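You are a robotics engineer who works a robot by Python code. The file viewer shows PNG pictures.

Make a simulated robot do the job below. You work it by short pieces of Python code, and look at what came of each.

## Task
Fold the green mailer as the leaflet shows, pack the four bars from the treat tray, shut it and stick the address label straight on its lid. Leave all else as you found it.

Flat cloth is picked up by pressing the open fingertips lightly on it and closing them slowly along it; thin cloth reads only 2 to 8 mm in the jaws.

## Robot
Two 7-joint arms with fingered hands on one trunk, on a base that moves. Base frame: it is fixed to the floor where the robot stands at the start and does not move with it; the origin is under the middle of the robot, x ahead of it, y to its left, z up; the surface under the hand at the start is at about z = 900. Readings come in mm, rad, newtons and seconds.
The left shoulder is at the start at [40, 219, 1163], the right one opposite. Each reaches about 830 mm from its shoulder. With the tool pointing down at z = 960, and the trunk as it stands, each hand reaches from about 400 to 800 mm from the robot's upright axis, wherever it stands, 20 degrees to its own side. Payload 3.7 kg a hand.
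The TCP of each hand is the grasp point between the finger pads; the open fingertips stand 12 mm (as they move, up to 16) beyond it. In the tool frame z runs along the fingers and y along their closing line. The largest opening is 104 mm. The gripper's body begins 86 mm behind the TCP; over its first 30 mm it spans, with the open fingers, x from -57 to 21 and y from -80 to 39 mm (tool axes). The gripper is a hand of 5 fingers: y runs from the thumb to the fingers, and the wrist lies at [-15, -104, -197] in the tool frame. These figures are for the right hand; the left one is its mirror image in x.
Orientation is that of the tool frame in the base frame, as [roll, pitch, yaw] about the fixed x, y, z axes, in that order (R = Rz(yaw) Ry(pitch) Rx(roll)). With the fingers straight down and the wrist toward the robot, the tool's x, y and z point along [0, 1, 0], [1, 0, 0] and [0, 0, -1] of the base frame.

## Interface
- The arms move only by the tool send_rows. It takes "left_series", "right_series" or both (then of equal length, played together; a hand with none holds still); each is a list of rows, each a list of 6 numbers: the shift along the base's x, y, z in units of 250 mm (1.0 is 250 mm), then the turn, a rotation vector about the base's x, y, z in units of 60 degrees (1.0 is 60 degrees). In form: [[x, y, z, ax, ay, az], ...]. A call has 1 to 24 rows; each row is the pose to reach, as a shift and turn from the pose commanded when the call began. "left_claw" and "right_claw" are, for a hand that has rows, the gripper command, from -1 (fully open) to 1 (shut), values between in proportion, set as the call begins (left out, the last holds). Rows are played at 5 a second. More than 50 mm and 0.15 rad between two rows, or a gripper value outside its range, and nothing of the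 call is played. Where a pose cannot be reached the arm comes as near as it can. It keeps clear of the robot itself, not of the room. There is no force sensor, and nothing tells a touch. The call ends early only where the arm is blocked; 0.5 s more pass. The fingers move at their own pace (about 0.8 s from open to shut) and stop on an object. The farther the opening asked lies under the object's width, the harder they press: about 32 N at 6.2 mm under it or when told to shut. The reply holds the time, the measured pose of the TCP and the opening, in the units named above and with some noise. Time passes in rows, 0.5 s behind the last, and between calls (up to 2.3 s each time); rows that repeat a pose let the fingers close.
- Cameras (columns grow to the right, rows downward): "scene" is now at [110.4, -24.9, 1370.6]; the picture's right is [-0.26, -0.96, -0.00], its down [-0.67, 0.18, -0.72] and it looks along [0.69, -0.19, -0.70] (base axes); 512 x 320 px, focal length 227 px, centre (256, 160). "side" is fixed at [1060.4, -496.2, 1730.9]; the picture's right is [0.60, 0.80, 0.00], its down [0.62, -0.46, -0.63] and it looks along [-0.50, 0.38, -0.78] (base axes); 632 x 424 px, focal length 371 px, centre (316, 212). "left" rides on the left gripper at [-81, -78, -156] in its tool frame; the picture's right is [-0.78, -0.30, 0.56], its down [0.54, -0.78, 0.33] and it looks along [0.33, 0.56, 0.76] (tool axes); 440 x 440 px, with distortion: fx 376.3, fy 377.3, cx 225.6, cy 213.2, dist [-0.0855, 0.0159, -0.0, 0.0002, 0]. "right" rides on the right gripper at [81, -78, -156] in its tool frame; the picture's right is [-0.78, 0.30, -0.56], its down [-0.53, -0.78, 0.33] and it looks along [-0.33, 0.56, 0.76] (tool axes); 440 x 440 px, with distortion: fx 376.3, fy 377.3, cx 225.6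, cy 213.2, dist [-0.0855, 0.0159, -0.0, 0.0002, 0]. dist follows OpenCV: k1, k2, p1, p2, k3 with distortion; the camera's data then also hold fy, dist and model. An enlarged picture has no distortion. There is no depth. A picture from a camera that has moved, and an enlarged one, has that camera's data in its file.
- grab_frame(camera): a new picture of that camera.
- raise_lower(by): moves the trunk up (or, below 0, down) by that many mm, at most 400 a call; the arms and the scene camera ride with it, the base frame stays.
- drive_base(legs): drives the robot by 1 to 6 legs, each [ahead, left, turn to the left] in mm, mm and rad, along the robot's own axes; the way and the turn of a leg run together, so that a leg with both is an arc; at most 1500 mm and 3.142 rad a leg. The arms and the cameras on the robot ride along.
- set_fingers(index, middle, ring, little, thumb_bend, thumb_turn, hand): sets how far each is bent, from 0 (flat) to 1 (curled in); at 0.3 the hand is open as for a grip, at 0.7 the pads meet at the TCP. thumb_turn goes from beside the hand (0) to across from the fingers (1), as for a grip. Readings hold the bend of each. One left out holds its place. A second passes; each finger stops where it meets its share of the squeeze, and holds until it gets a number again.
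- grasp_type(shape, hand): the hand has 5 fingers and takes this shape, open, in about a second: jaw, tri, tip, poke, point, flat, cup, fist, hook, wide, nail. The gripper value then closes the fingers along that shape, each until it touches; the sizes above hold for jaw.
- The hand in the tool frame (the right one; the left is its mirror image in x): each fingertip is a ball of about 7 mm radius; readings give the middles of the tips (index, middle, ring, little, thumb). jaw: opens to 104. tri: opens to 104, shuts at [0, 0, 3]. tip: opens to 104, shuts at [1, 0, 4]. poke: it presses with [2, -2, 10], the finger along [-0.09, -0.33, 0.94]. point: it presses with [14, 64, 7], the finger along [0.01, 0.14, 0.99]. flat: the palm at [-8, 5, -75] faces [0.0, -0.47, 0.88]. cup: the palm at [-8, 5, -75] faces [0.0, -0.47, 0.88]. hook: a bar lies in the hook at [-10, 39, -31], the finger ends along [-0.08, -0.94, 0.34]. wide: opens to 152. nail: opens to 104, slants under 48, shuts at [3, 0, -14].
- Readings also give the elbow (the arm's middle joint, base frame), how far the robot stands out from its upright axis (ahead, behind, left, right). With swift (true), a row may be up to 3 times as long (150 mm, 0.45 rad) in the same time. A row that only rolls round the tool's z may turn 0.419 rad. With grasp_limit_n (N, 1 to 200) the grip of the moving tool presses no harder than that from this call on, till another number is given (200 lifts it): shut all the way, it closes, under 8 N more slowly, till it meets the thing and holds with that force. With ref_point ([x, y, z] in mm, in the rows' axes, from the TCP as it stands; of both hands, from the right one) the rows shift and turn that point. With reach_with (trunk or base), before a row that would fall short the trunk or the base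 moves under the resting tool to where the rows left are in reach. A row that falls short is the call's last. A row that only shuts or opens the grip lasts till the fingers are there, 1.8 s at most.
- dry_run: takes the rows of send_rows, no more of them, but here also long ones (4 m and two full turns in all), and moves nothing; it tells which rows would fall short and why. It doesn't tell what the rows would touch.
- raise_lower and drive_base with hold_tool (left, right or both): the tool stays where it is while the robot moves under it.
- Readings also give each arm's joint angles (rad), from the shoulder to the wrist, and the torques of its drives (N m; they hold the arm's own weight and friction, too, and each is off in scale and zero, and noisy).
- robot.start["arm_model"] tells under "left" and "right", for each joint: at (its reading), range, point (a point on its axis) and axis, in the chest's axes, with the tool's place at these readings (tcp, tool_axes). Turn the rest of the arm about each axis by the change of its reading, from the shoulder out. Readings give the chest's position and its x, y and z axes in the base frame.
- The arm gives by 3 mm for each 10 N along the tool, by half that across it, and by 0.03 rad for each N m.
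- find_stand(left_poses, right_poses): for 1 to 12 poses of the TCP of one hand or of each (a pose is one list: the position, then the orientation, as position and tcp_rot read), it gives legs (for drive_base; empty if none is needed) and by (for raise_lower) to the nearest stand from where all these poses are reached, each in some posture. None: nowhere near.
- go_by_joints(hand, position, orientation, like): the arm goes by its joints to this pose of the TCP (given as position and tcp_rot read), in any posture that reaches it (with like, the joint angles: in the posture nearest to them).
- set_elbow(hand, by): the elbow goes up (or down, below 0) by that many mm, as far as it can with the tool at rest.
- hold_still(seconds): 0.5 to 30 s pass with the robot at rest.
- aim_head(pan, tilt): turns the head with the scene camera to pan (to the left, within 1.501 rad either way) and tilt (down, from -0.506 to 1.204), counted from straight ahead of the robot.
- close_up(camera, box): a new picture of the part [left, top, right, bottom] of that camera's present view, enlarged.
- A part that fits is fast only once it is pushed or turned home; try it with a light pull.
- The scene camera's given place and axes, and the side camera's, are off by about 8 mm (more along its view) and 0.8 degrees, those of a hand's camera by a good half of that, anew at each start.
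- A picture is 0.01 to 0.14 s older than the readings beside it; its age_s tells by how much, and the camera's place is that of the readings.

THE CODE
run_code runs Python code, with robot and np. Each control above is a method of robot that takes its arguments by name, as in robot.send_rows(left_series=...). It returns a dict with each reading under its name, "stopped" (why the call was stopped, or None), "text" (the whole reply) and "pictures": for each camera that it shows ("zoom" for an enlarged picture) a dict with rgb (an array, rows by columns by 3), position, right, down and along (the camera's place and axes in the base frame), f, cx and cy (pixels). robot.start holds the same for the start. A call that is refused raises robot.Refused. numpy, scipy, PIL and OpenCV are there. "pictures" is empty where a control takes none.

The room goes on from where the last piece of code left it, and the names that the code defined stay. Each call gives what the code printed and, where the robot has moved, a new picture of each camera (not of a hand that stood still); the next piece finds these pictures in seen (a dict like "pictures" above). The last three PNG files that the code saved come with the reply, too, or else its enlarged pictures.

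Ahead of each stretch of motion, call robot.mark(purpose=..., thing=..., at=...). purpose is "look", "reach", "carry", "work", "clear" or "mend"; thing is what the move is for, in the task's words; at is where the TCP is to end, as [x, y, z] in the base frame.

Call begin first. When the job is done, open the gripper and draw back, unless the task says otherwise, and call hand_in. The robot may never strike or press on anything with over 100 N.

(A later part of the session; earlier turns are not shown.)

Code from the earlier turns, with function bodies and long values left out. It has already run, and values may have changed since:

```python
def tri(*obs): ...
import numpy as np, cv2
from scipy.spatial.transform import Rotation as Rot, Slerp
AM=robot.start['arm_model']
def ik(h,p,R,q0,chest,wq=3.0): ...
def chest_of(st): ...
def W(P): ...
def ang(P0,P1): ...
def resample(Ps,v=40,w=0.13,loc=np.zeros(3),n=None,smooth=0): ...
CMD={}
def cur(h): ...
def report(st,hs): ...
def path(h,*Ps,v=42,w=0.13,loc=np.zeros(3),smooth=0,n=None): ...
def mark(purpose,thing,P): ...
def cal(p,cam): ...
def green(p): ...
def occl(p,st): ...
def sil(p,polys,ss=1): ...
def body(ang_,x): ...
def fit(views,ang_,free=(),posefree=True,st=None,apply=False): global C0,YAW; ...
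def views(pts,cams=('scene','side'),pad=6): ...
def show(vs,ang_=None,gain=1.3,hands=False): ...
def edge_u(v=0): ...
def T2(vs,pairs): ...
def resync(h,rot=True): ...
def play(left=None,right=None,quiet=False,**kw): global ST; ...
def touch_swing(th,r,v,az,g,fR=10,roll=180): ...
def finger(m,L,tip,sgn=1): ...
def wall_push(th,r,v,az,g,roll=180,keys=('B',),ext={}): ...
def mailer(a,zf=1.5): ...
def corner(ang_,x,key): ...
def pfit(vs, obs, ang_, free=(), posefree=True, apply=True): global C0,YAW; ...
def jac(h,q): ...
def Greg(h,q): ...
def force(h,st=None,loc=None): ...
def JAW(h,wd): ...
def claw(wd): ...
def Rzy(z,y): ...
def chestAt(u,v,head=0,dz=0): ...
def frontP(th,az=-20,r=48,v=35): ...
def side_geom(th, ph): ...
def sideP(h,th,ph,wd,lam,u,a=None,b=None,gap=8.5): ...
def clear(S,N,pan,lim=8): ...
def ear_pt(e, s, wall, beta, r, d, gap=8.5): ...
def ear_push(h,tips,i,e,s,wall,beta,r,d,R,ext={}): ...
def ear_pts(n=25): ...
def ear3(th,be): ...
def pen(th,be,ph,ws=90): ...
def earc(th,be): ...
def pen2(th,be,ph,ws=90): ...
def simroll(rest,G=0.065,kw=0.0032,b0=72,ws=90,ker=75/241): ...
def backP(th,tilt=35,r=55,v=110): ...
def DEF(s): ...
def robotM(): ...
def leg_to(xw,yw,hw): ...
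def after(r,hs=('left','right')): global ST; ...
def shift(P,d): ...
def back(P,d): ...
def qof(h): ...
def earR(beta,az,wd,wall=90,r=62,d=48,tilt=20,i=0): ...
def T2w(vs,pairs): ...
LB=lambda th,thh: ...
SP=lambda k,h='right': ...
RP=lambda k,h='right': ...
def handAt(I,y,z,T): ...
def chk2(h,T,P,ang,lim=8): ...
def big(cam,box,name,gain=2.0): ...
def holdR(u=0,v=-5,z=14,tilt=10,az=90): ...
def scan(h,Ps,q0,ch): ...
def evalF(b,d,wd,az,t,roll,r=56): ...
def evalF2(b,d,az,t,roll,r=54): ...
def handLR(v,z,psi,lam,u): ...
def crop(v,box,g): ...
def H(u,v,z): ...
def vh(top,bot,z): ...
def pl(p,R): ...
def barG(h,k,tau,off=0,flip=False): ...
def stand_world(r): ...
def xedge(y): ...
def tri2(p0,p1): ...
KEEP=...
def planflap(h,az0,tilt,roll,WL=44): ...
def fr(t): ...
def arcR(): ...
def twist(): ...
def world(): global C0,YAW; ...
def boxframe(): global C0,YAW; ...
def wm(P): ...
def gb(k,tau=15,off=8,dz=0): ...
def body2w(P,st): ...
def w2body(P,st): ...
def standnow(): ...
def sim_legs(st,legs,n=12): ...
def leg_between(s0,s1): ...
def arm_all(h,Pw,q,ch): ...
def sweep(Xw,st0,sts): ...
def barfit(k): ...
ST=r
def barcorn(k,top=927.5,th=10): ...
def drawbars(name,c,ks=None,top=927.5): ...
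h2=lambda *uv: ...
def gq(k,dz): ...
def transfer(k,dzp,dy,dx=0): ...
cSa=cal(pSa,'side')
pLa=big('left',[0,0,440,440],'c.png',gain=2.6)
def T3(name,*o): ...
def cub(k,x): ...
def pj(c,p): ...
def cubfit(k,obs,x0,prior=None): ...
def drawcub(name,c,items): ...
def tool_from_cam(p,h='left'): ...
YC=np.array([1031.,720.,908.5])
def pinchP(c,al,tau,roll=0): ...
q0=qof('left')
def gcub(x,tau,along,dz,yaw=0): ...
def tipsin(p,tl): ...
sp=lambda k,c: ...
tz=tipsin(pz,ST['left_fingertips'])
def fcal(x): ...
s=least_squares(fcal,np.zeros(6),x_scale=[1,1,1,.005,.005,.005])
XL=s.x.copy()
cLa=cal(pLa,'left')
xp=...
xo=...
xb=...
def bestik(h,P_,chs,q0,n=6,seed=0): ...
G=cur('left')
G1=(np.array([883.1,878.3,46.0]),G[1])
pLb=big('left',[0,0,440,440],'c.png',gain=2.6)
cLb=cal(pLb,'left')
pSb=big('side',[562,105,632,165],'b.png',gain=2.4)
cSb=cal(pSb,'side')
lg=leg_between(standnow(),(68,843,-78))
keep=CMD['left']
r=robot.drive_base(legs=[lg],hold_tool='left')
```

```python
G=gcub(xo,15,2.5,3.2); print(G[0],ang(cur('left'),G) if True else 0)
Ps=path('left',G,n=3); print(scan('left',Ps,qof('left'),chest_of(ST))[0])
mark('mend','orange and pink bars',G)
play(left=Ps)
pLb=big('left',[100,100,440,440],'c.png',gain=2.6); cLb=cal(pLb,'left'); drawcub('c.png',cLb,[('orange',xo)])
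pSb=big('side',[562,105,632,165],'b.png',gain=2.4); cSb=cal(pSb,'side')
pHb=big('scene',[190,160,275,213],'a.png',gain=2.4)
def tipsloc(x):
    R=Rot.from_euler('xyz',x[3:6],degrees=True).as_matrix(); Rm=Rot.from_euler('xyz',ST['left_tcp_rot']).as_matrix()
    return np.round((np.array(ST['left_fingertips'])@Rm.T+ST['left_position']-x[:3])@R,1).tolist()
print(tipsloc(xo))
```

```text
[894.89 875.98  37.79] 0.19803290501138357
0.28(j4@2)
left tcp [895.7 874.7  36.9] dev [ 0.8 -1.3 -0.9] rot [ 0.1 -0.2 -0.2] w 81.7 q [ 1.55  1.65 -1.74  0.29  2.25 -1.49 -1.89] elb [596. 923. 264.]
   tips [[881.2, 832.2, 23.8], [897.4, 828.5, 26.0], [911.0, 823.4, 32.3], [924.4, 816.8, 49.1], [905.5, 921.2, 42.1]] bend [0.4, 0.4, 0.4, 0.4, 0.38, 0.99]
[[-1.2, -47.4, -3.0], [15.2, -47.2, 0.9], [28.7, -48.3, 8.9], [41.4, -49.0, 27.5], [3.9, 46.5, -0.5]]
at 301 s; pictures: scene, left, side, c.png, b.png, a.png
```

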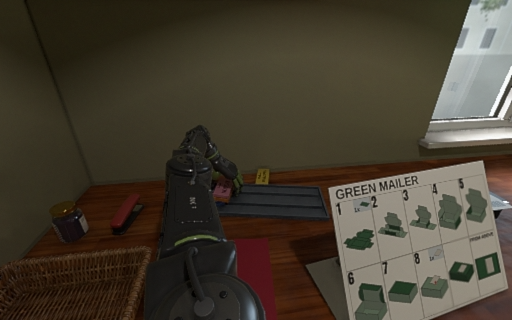

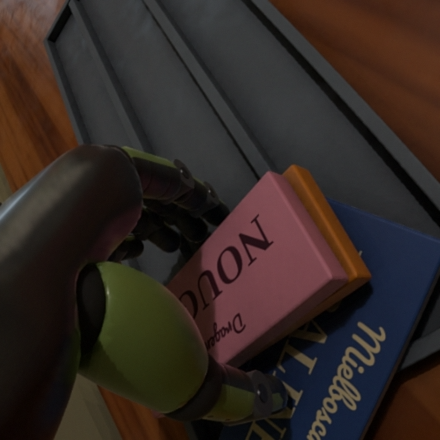

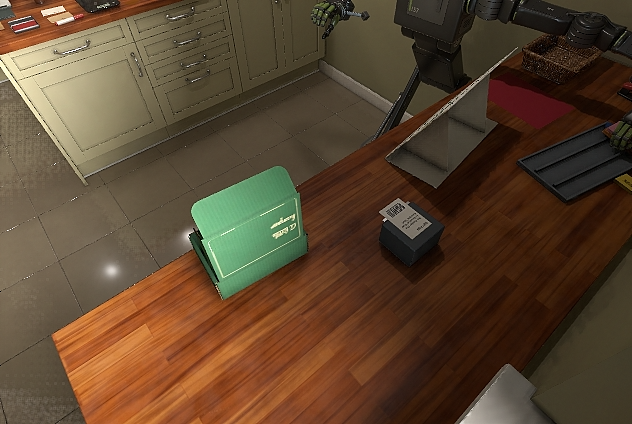

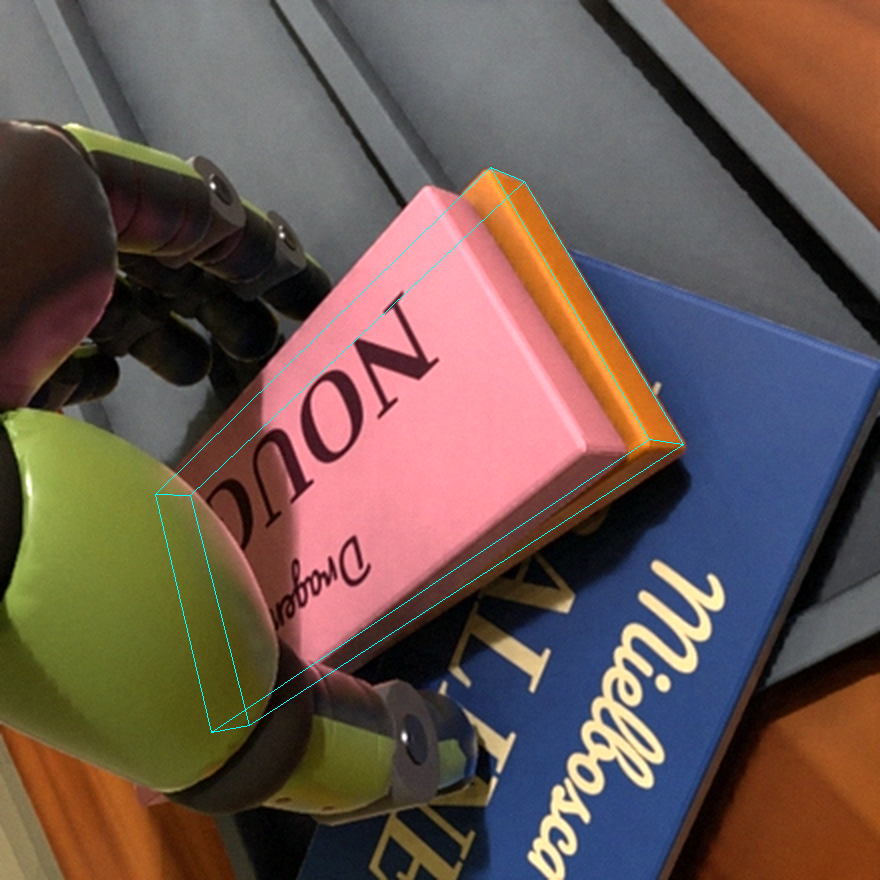

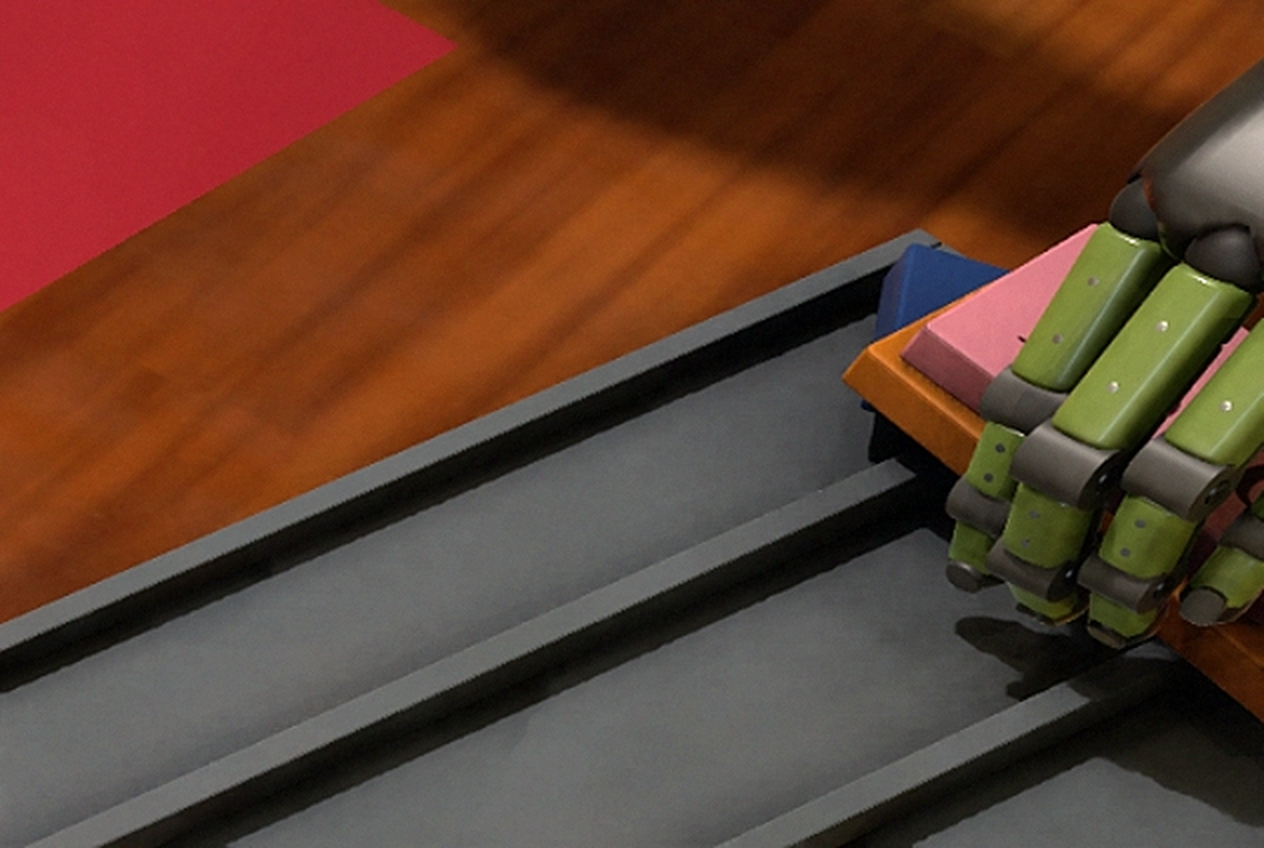

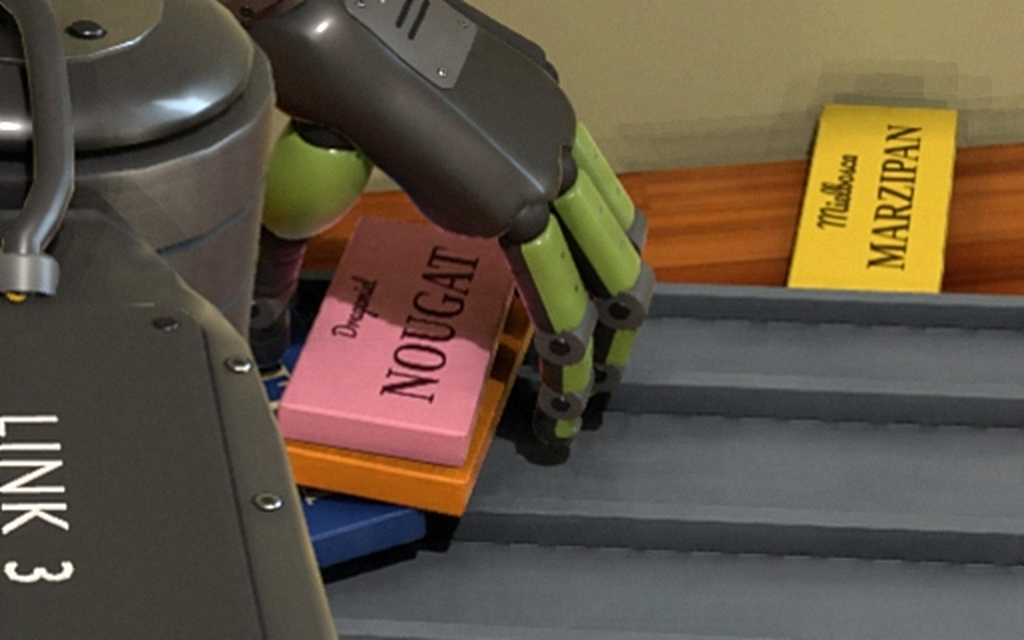

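```python
r=robot.set_fingers(hand='left',index=0.7,middle=0.7,thumb_bend=0.7); ST=r; report(ST,['left']); print(tipsloc(xo),ST['left_shape'])
pLc=big('left',[100,100,440,440],'c.png',gain=2.6); cLc=cal(pLc,'left'); drawcub('c.png',cLc,[('orange',xo)])
r=robot.dry_run(left_series=[[0,0,0,0,0,0]]); print(r['text'])
```

```text
left tcp [895.3 876.   39.3] dev [0.4 0.  1.5] rot [-0.3 -0.3  0.2] w 53.0 q [ 1.55  1.65 -1.73  0.28  2.24 -1.5  -1.89] elb [596. 923. 264.]
   tips [[878.1, 840.1, 23.6], [902.7, 835.7, 24.6], [910.9, 824.8, 35.0], [924.3, 818.4, 51.9], [899.1, 902.3, 37.2]] bend [0.4, 0.42, 0.4, 0.4, 0.36, 1.0]
[[-5.6, -40.5, -4.9], [19.1, -39.5, -1.6], [28.1, -46.5, 11.3], [40.8, -47.0, 29.9], [1.7, 26.1, -2.1]] fingers
every row is in reach
left fingertips at the last pose, as now bent (base frame): [[877.0, 840.0, 922.0], [902.0, 836.0, 922.0], [911.0, 824.0, 934.0], [923.0, 819.0, 950.0], [899.0, 902.0, 936.0]]
at 302 s; pictures: scene, left, side, c.png
```

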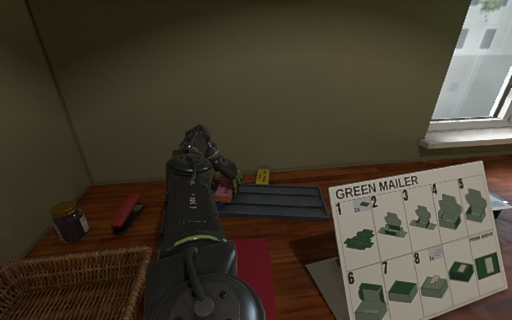

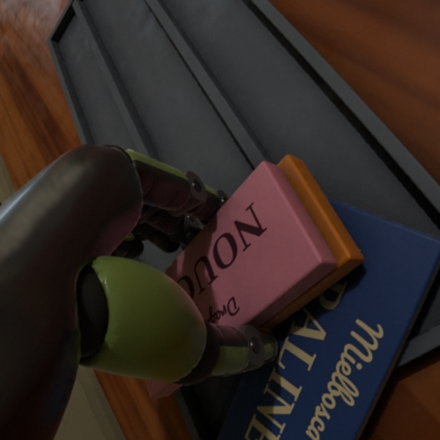

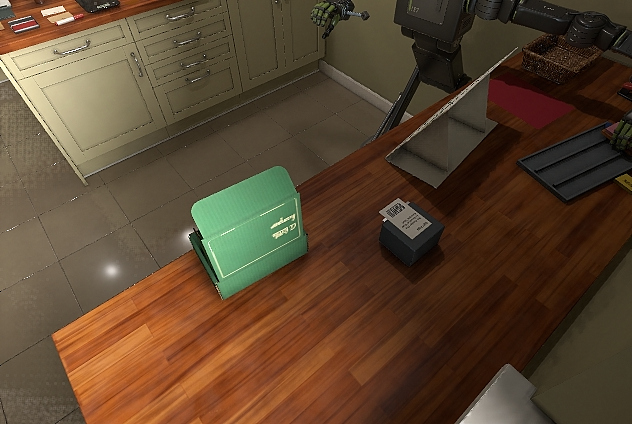

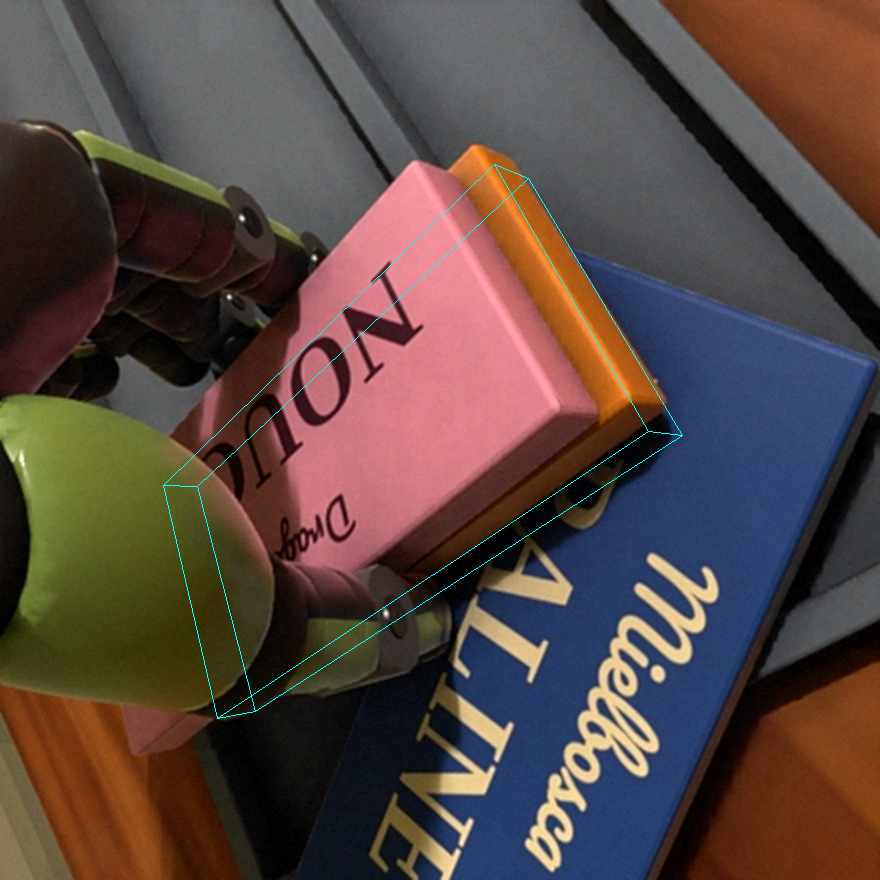

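```python
pSb=big('side',[562,105,632,165],'b.png',gain=2.4); cSb=cal(pSb,'side')
xo2=cubfit('orange',[(cLc,'NR',(476,145)),(cLc,'nr',(514,159)),(cLc,'nl',(666,404)),(cLc,'NL',(631,401)),(cLc,('nl','fl'),(425,578)),(cLc,('NR','FR'),(450,170))],xo+[0,-7,-1,0,0,0],prior=[.1,.1,.2,.2,.2,.1])
print(tipsloc(xo2)); drawcub('b.png',cSb,[('orange',xo2)])
```

```text
orange [891.2 873.3 934.4   9.9   6.9  -9.8] res [ 0.2 -0.1 -0.5 -0.2  0.   0.2 -0.1 -0.2 -0.1  0.4 -0.1  0.3  0.1 -0.   0.2  0.1]
[[-5.9, -36.4, -5.4], [18.7, -35.9, -1.5], [27.4, -43.1, 11.6], [39.6, -43.9, 30.4], [2.5, 30.1, -2.0]]
at 302 s; pictures: b.png
```

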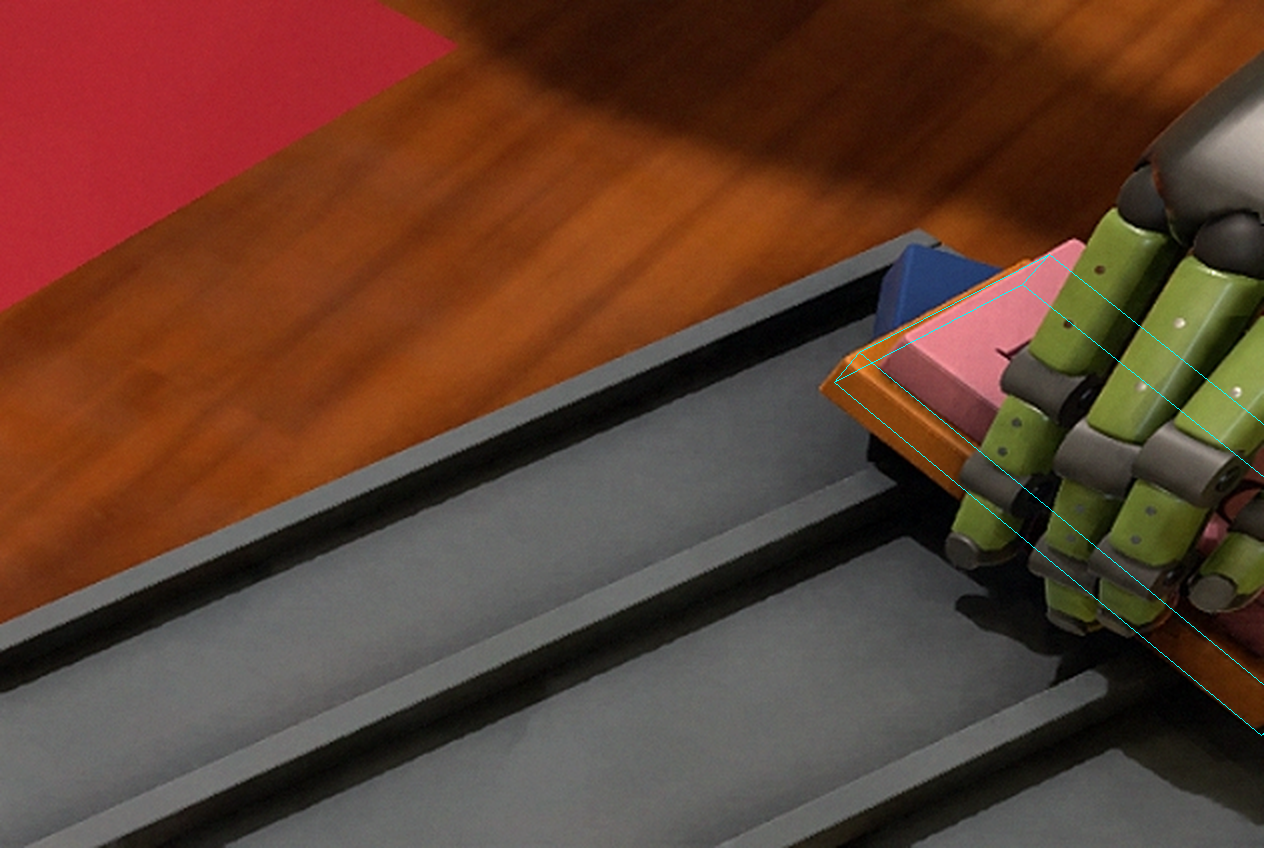

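```python
xo2=cubfit('orange',[(cSb,'NR',(846,358)),(cSb,'nr',(820,388)),(cSb,('nr','fr'),(1262,735)),(cLc,'NR',(476,145)),(cLc,'nr',(514,159)),(cLc,'nl',(666,404)),(cLc,'NL',(631,401)),(cLc,('nl','fl'),(425,578)),(cLc,('NR','FR'),(450,170))],xo2,prior=[.0,.0,.0,.1,.1,.1])
print(tipsloc(xo2))
def meas(h='left'): return (np.array(ST[h+'_position'])-[0,0,900],Rot.from_euler('xyz',ST[h+'_tcp_rot']).as_matrix())
def rel(x):
    Rb=Rot.from_euler('xyz',x[3:6],degrees=True).as_matrix(); p,R=meas(); return (Rb.T@(p-(x[:3]-[0,0,900])),Rb.T@R)
def handfor(x,RL):
    x=np.array(x,float); Rb=Rot.from_euler('xyz',x[3:6],degrees=True).as_matrix(); return (x[:3]-[0,0,900]+Rb@RL[0],Rb@RL[1])
RL=rel(xo2); print(RL[0])
Ps=[handfor(xo2+[0,-1,8,-1.5,-1,0],RL),handfor([890,866,953,4,3,-9.5],RL),handfor([887,850,960,0,0,-9.3],RL)]
print(scan('left',Ps,qof('left'),chest_of(ST))[0])
mark('mend','orange and pink bars',Ps[-1])
play(left=Ps)
pLd=big('left',[100,100,440,440],'c.png',gain=2.6); cLd=cal(pLd,'left')
def barnow(RL):
    p,R=meas(); Rb=R@RL[1].T; return np.r_[p-Rb@RL[0]+[0,0,900],Rot.from_matrix(Rb).as_euler('xyz',degrees=True)]
xe=barnow(RL); print(xe); drawcub('c.png',cLd,[('orange',xe)])
pSb=big('side',[562,105,632,165],'b.png',gain=2.4); cSb=cal(pSb,'side'); drawcub('b.png',cSb,[('orange',xe)])
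pHb=big('scene',[190,160,275,213],'a.png',gain=2.4)
```

```text
orange [890.9 872.  933.9   9.8   5.4 -10.3] res [ 1.4  0.5  1.9  0.5 -0.3  1.3 -0.6  0.3 -0.5  0.3 -0.6  0.6 -1.2 -1.4  0.7 -0.  -0.  -0.  -0.  -0.2 -0.1]
[[-5.9, -35.1, -5.0], [18.9, -34.4, -1.7], [27.9, -41.6, 11.0], [40.6, -42.3, 29.6], [2.3, 31.5, -1.8]]
[3.08 5.65 4.84]
0.35(j4@0)
left tcp [891.8 856.3  63.4] dev [ 0.8  1.2 -1.4] rot [-0.  -0.2 -0.2] w 53.0 q [ 1.65  1.85 -1.61  0.62  2.19 -1.39 -1.76] elb [579. 980. 259.]
   tips [[874.7, 817.6, 53.8], [899.8, 812.9, 55.3], [908.5, 805.6, 69.7], [920.8, 802.8, 88.3], [898.1, 880.6, 57.6]] bend [0.4, 0.41, 0.4, 0.4, 0.36, 1.0]
[887.85 851.23 958.54   0.02  -0.23  -9.47]
at 303 s; pictures: scene, left, side, c.png, b.png, a.png
```

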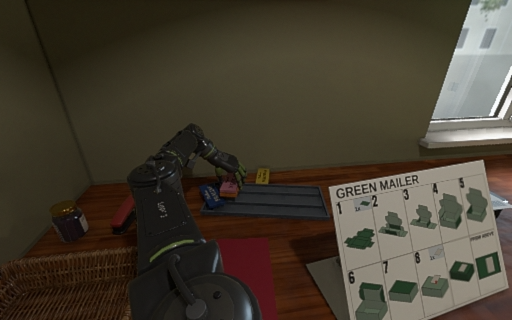

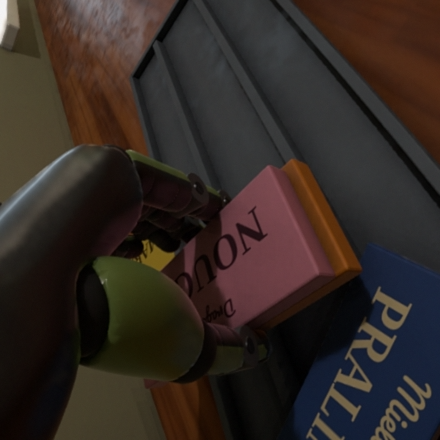

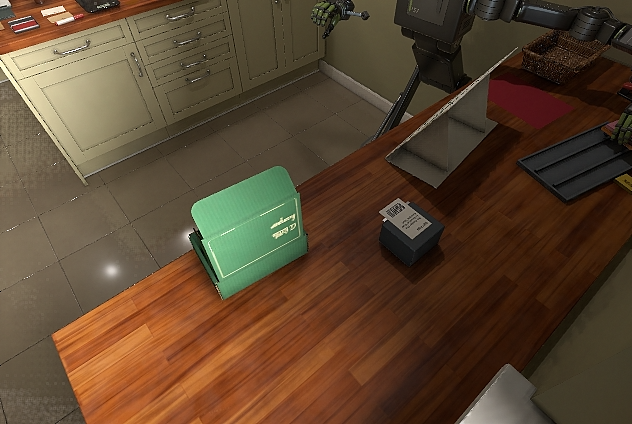

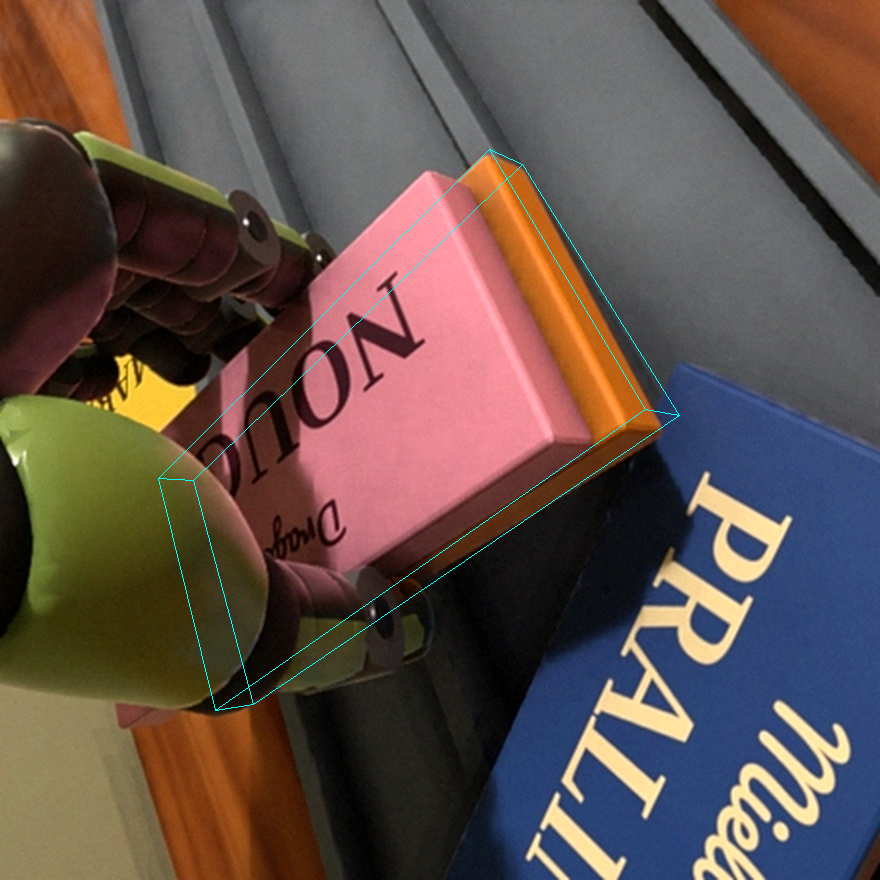

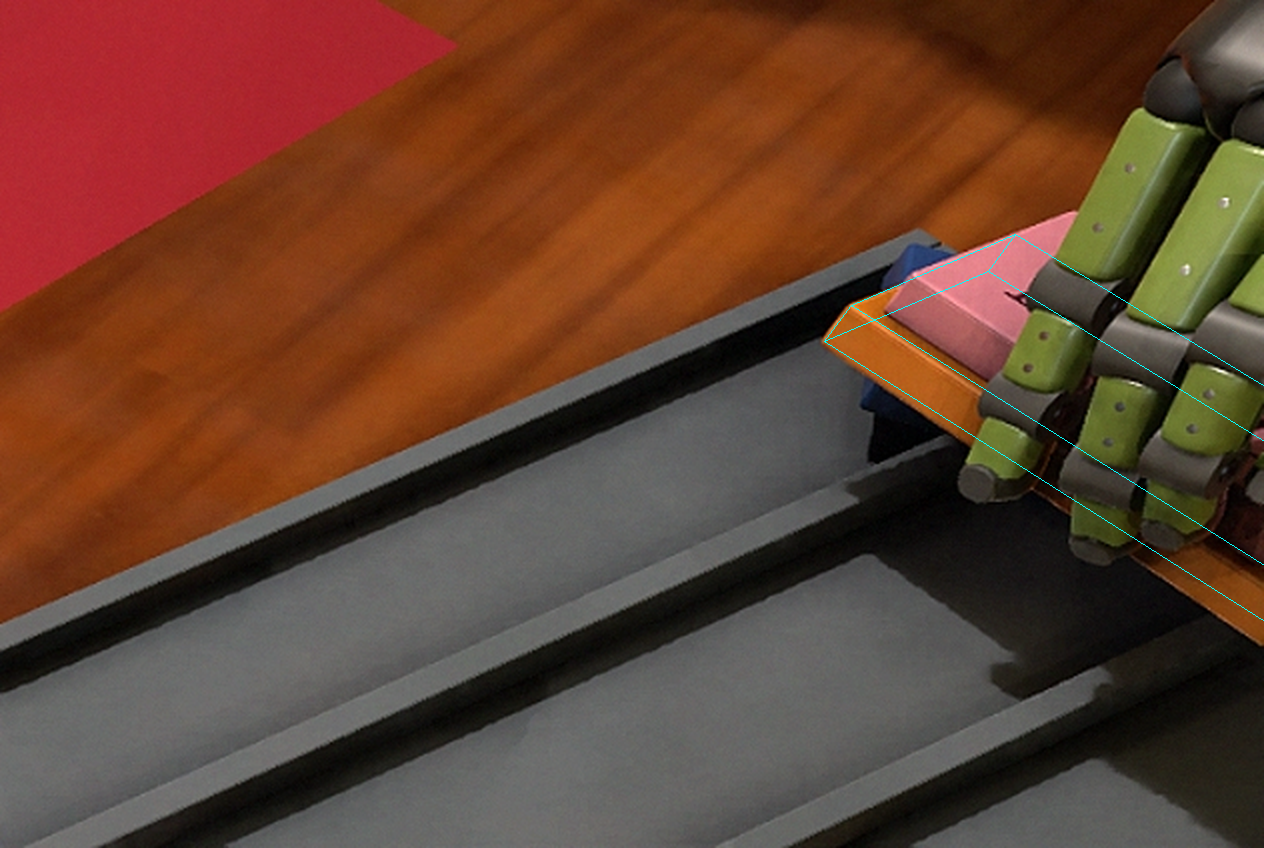

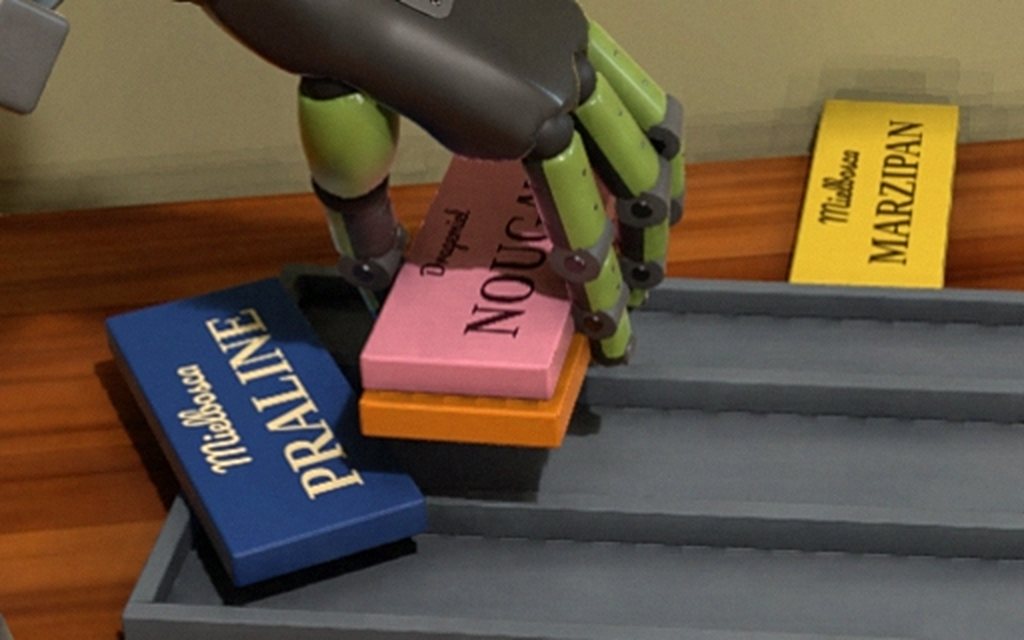

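```python
xo3=cubfit('orange',[(cSb,'NR',(850,305)),(cSb,'nr',(822,343)),(cSb,('nr','fr'),(1262,645)),(cLd,'NR',(491,152)),(cLd,'nr',(524,168)),(cLd,'nl',(661,432)),(cLd,'NL',(623,430)),(cLd,('nl','fl'),(430,578)),(cLd,('NR','FR'),(468,176))],xe,prior=[.0,.0,.0,.05,.05,.05])
print(tipsloc(xo3)); RL=rel(xo3)
xA=np.array([848.,650,924.3,0,0,-9.2])
A0=cur('left'); A1=handfor(xA+[0,0,1.0,0,0,0],RL)
Ps=resample([A0,handfor([870,760,958,0,0,-9.2],RL),handfor(xA+[4,26,24,0,0,0],RL),handfor(xA+[1,5,14,0,0,0],RL)],v=34,smooth=1)+[shift(A1,[0,0,5]),A1]
print([np.round(p[0]).astype(int).tolist() for p in Ps],scan('left',Ps,qof('left'),chest_of(ST))[0],leaf_clear('left',Ps[-2:]))
```

```text
orange [888.9 848.5 958.4   2.    0.3 -12.7] res [ 0.8  0.4  1.4 -0.2 -0.2  0.4  0.4  0.7  0.3  0.3 -0.2  0.7 -1.2 -1.5  0.1  0.  -0.  -0.   0.1  0.  -0.2]
[[-7.1, -33.5, -3.4], [18.5, -32.5, -1.8], [28.4, -37.1, 12.8], [41.0, -36.5, 31.4], [1.9, 33.2, -1.9]]
[[884, 823, 64], [877, 790, 63], [870, 758, 62], [863, 726, 58], [856, 694, 54], [851, 663, 43], [850, 658, 35], [850, 658, 30]] 0.68(j2@1) [231, 227]
at 303 s; pictures: none, as the robot has not moved
```

```python
cHb=cal(pHb,'scene')
mark('mend','orange and pink bars',Ps[-1])
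play(left=Ps)
# head offset from points that the side camera also sees
for n,a,b in[('blue NL',(236,555),(913,245)),('or NR',(563,417),(850,305)),('or nr',(558,447),(822,343))]:
    print(n,tri((cHb,*h2(*a)),(cSb,*h2(*b))))
xb=cubfit('blue',[(cHb,'FL',(108,317)),(cHb,'FR',(279,279)),(cHb,'NL',(236,555)),(cHb,'NR',(424,502)),(cHb,'nl',(238,586)),(cHb,'nr',(426,533)),(cLd,'NR',(682,364)),(cLd,('NR','NL'),(880,440)),(cLd,('NR','FR'),(445,880)),(cSb,'NL',(913,245)),(cSb,'nr',(862,408)),
 (cLa,'NL',(826,536)),(cLa,('NL','FL'),(645,880)),(cLa,('NR','FR'),(403,870))],xb,prior=[0,0,0,.05,.05,0])
pHc=big('scene',[190,160,330,247],'a.png',gain=2.4); cHc=cal(pHc,'scene'); drawcub('a.png',cHc,[('blue',xb),('orange',xA)])
pSc=big('side',[520,115,632,190],'b.png',gain=2.4); cSc=cal(pSc,'side'); drawcub('b.png',cSc,[('blue',xb),('orange',xA)])
```

```text
left tcp [849.  657.1  31.2] dev [-1.4 -1.   1.1] rot [-0.  -0.  -0.1] w 53.0 q [ 1.58  1.73 -1.74  1.1   2.17 -0.89 -1.28] elb [596. 950. 264.]
   tips [[834.5, 615.8, 22.8], [859.6, 614.0, 24.6], [868.7, 607.8, 39.2], [881.2, 606.4, 57.9], [855.2, 681.8, 25.1]] bend [0.4, 0.4, 0.4, 0.4, 0.67, 1.0]
blue NL (array([809.57, 925.44, 928.39]), [1.9, 1.9])
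or NR (array([822.25, 832.9 , 961.16]), [2.3, 2.3])
or nr (array([822.42, 834.34, 950.16]), [1.6, 1.6])
blue [885.7 924.4 922.6   0.3   0.3  21.4] res [ 1.8 -1.7  2.1 -2.5 -1.  -2.4  0.5 -2.4 -0.7 -3.   0.5 -3.2  2.2 -2.3  0.2  1.8 -1.3  2.5 -2.2  2.   1.8  0.1  2.2  3.1 -0.  -0.  -0.  -0.   0.1 -0. ]
at 305 s; pictures: scene, left, side, a.png, b.png
```

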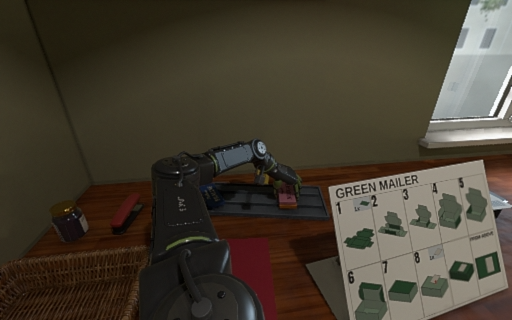

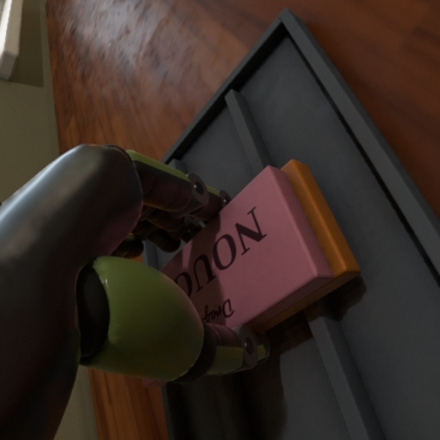

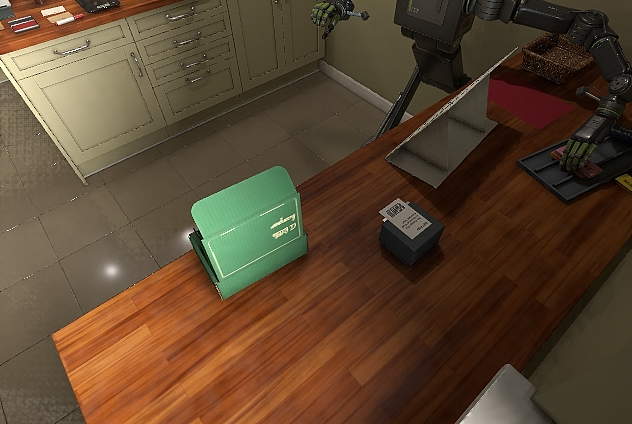

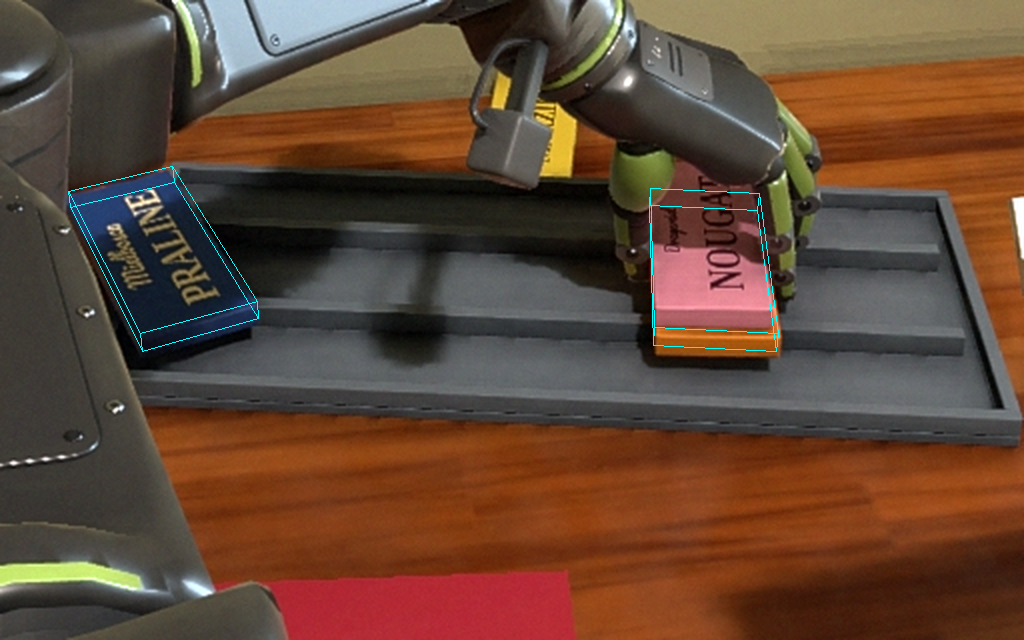

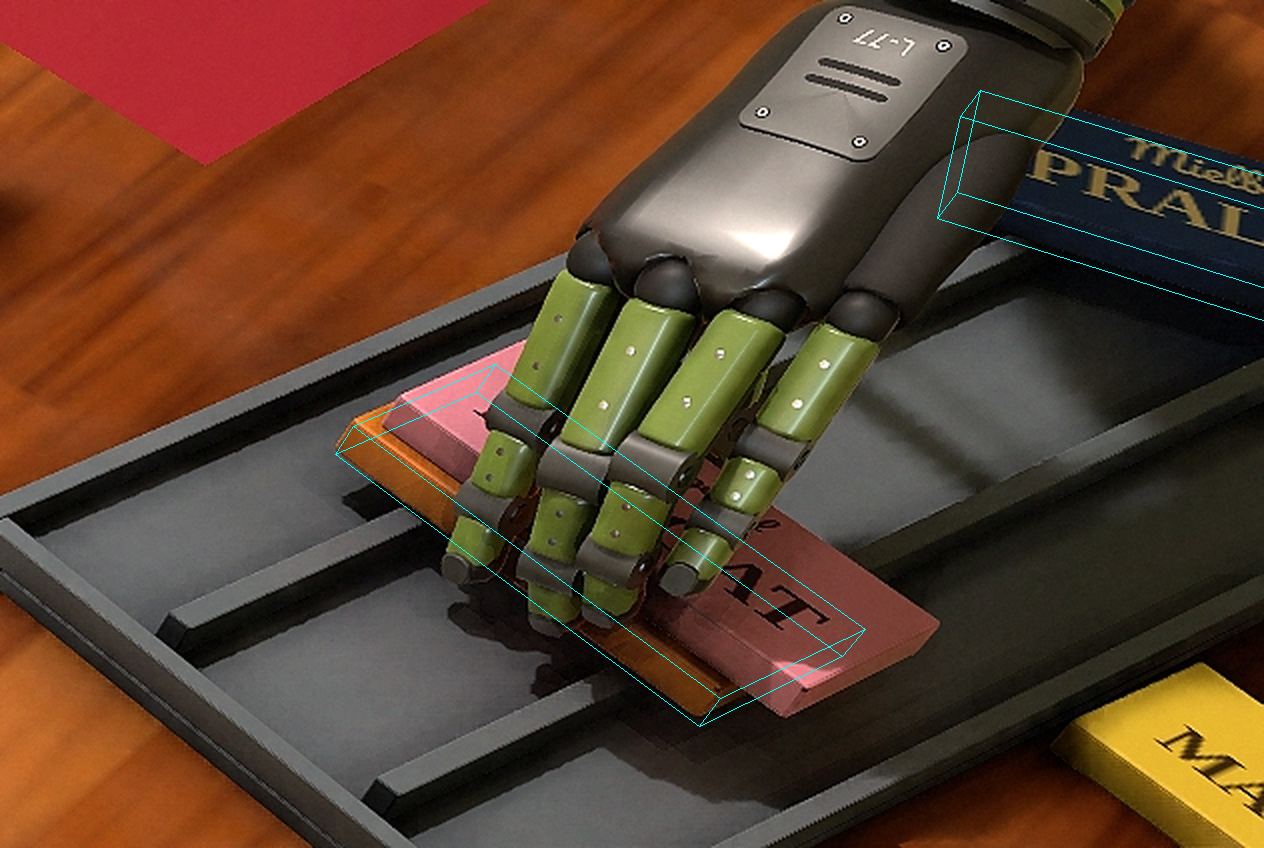

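```python
xb=cubfit('blue',[(cLd,'NR',(682,364)),(cLd,('NR','NL'),(880,440)),(cLd,('NR','FR'),(445,880)),(cSb,'NL',(913,245)),(cSb,'nr',(862,408)),(cSc,('NL','FL'),(1264,166)),
 (cLa,'NL',(826,536)),(cLa,('NL','FL'),(645,880)),(cLa,('NR','FR'),(403,870))],[886,924,924,0,0,21.5],prior=[0,0,1,1,1,0])
Gb=gcub(np.r_[xb[:2],924,0,0,xb[5]],14,-3,3.8)
A0=cur('left'); A1=shift(A0,[0,0,-1.5])
mark('clear','orange and pink bars',shift(A0,[0,0,30]))
play(left=[A1,A1,A1],left_claw=claw(78))
Ps=resample([A1,shift(A1,[0,3,30]),shift(A1,[3,30,48]),shift(Gb,[-3,-30,45]),shift(Gb,[0,-3,30])],v=40,smooth=1)+[shift(Gb,[0,0,11]),Gb]
print([np.round(p[0]).astype(int).tolist() for p in Ps],scan('left',Ps,qof('left'),chest_of(ST))[0])
pHc=big('scene',[190,160,330,247],'a.png',gain=2.4)
```

```text
blue [886.2 924.3 925.4   0.2  -0.3  21.5] res [ 0.5 -2.3 -0.6 -0.1  0.8  0.7  0.2  0.2 -0.4  0.1  0.   0.5  0.9  0.   0.   1.4  0.2 -0.3  0. ]
left tcp [848.8 657.5  27.3] dev [-1.6 -0.6 -1.3] rot [-0.  -0.1 -0.2] w 54.6 q [ 1.58  1.73 -1.74  1.1   2.18 -0.88 -1.28] elb [596. 950. 264.]
   tips [[838.3, 621.7, 21.8], [856.2, 618.4, 28.0], [870.6, 618.1, 36.2], [882.7, 618.0, 50.7], [855.2, 686.9, 23.7]] bend [0.47, 0.46, 0.48, 0.49, 0.52, 1.0]
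[[851, 668, 63], [855, 701, 76], [860, 738, 76], [865, 775, 75], [870, 812, 74], [875, 849, 74], [880, 887, 73], [883, 920, 58], [883, 923, 39], [883, 923, 28]] 0.40(j2@9)
at 306 s; pictures: scene, left, side, a.png
```

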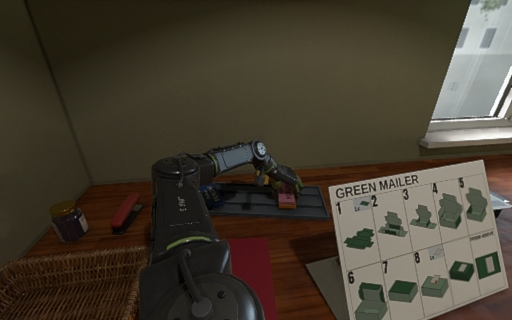

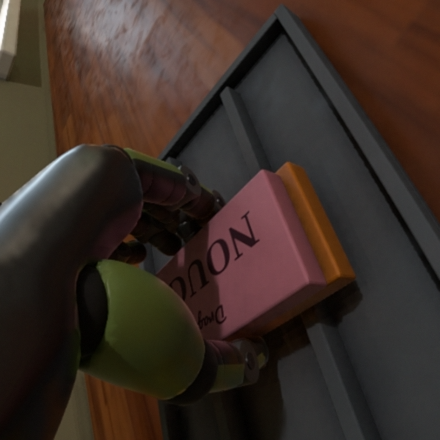

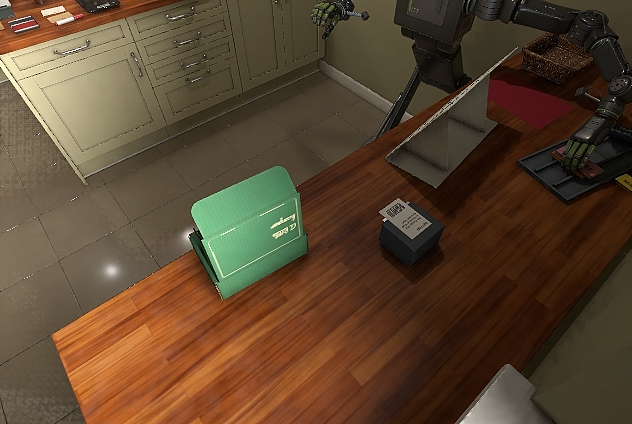

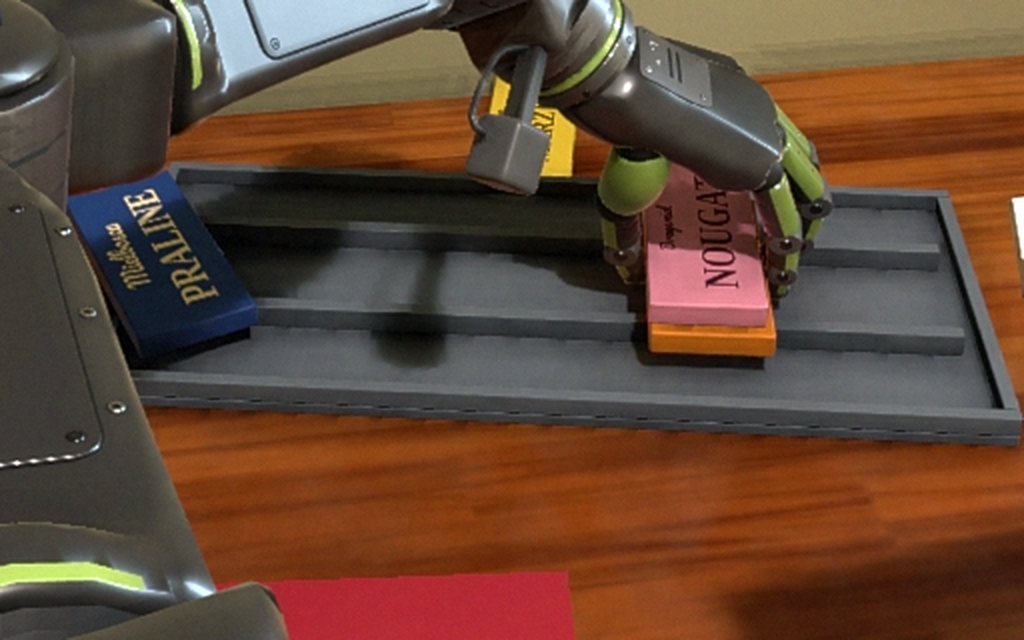

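```python
r=robot.dry_run(left_series=[[0,0,0,0,0,0]]); print(r['text'])
pHc=big('scene',[250,165,320,209],'a.png',gain=2.4)
```

```text
every row is in reach
left fingertips at the last pose, as now bent (base frame): [[840.0, 623.0, 922.0], [857.0, 619.0, 929.0], [872.0, 619.0, 937.0], [884.0, 619.0, 952.0], [857.0, 687.0, 925.0]]
at 306 s; pictures: scene, side, a.png
```

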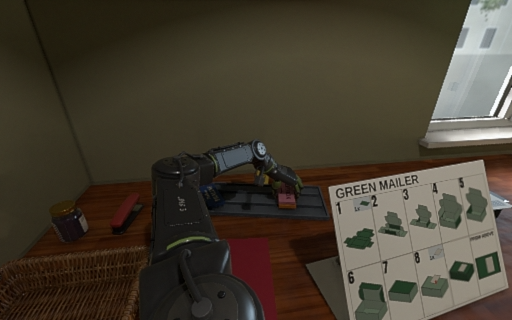

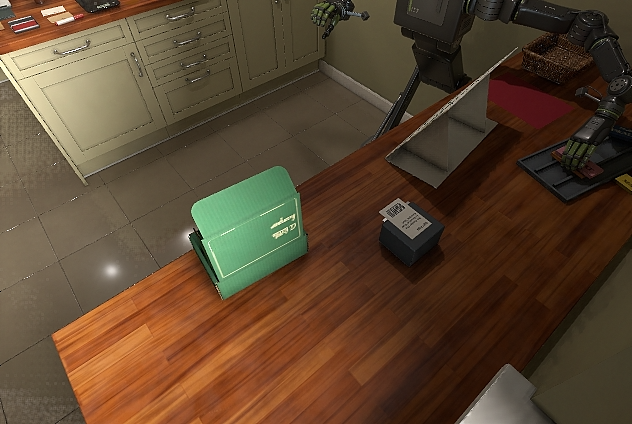

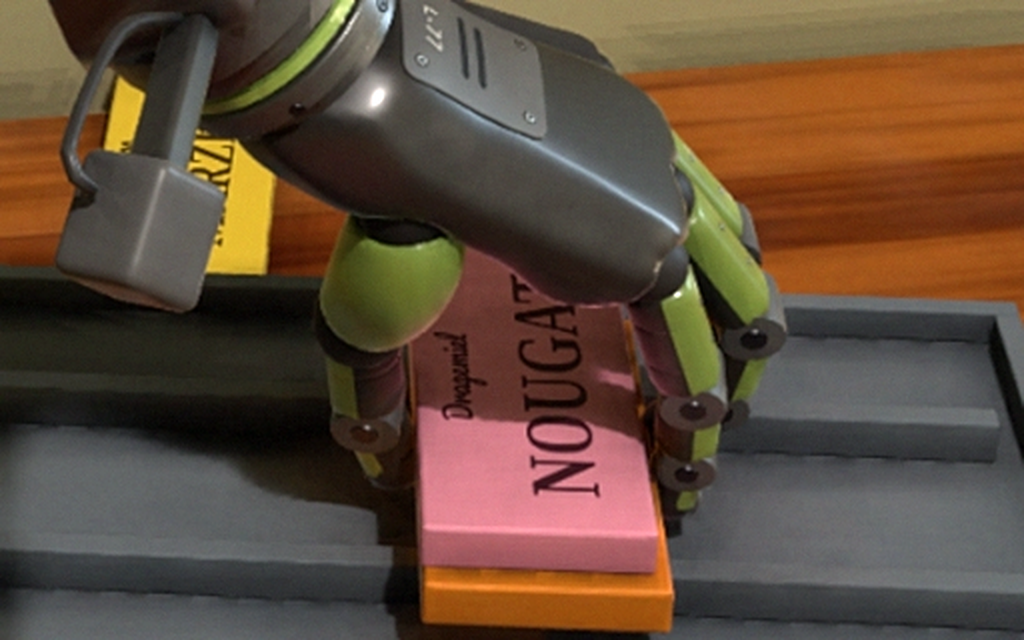

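```python
play(left=[cur('left')],left_claw=claw(82)); print(ST['left_shape'],ST['time_s'])
```

```text
left tcp [850.2 656.3  29.8] dev [-0.2 -1.8  1.2] rot [-0.1 -0.1 -0.2] w 83.0 q [ 1.58  1.73 -1.74  1.1   2.18 -0.88 -1.28] elb [596. 950. 264.]
   tips [[839.7, 608.8, 25.7], [855.9, 606.7, 30.0], [871.4, 605.8, 39.0], [880.5, 605.0, 57.0], [856.7, 704.3, 24.7]] bend [0.39, 0.38, 0.39, 0.39, 0.38, 0.99]
jaw 307.5
at 307 s; pictures: scene, left, side
```

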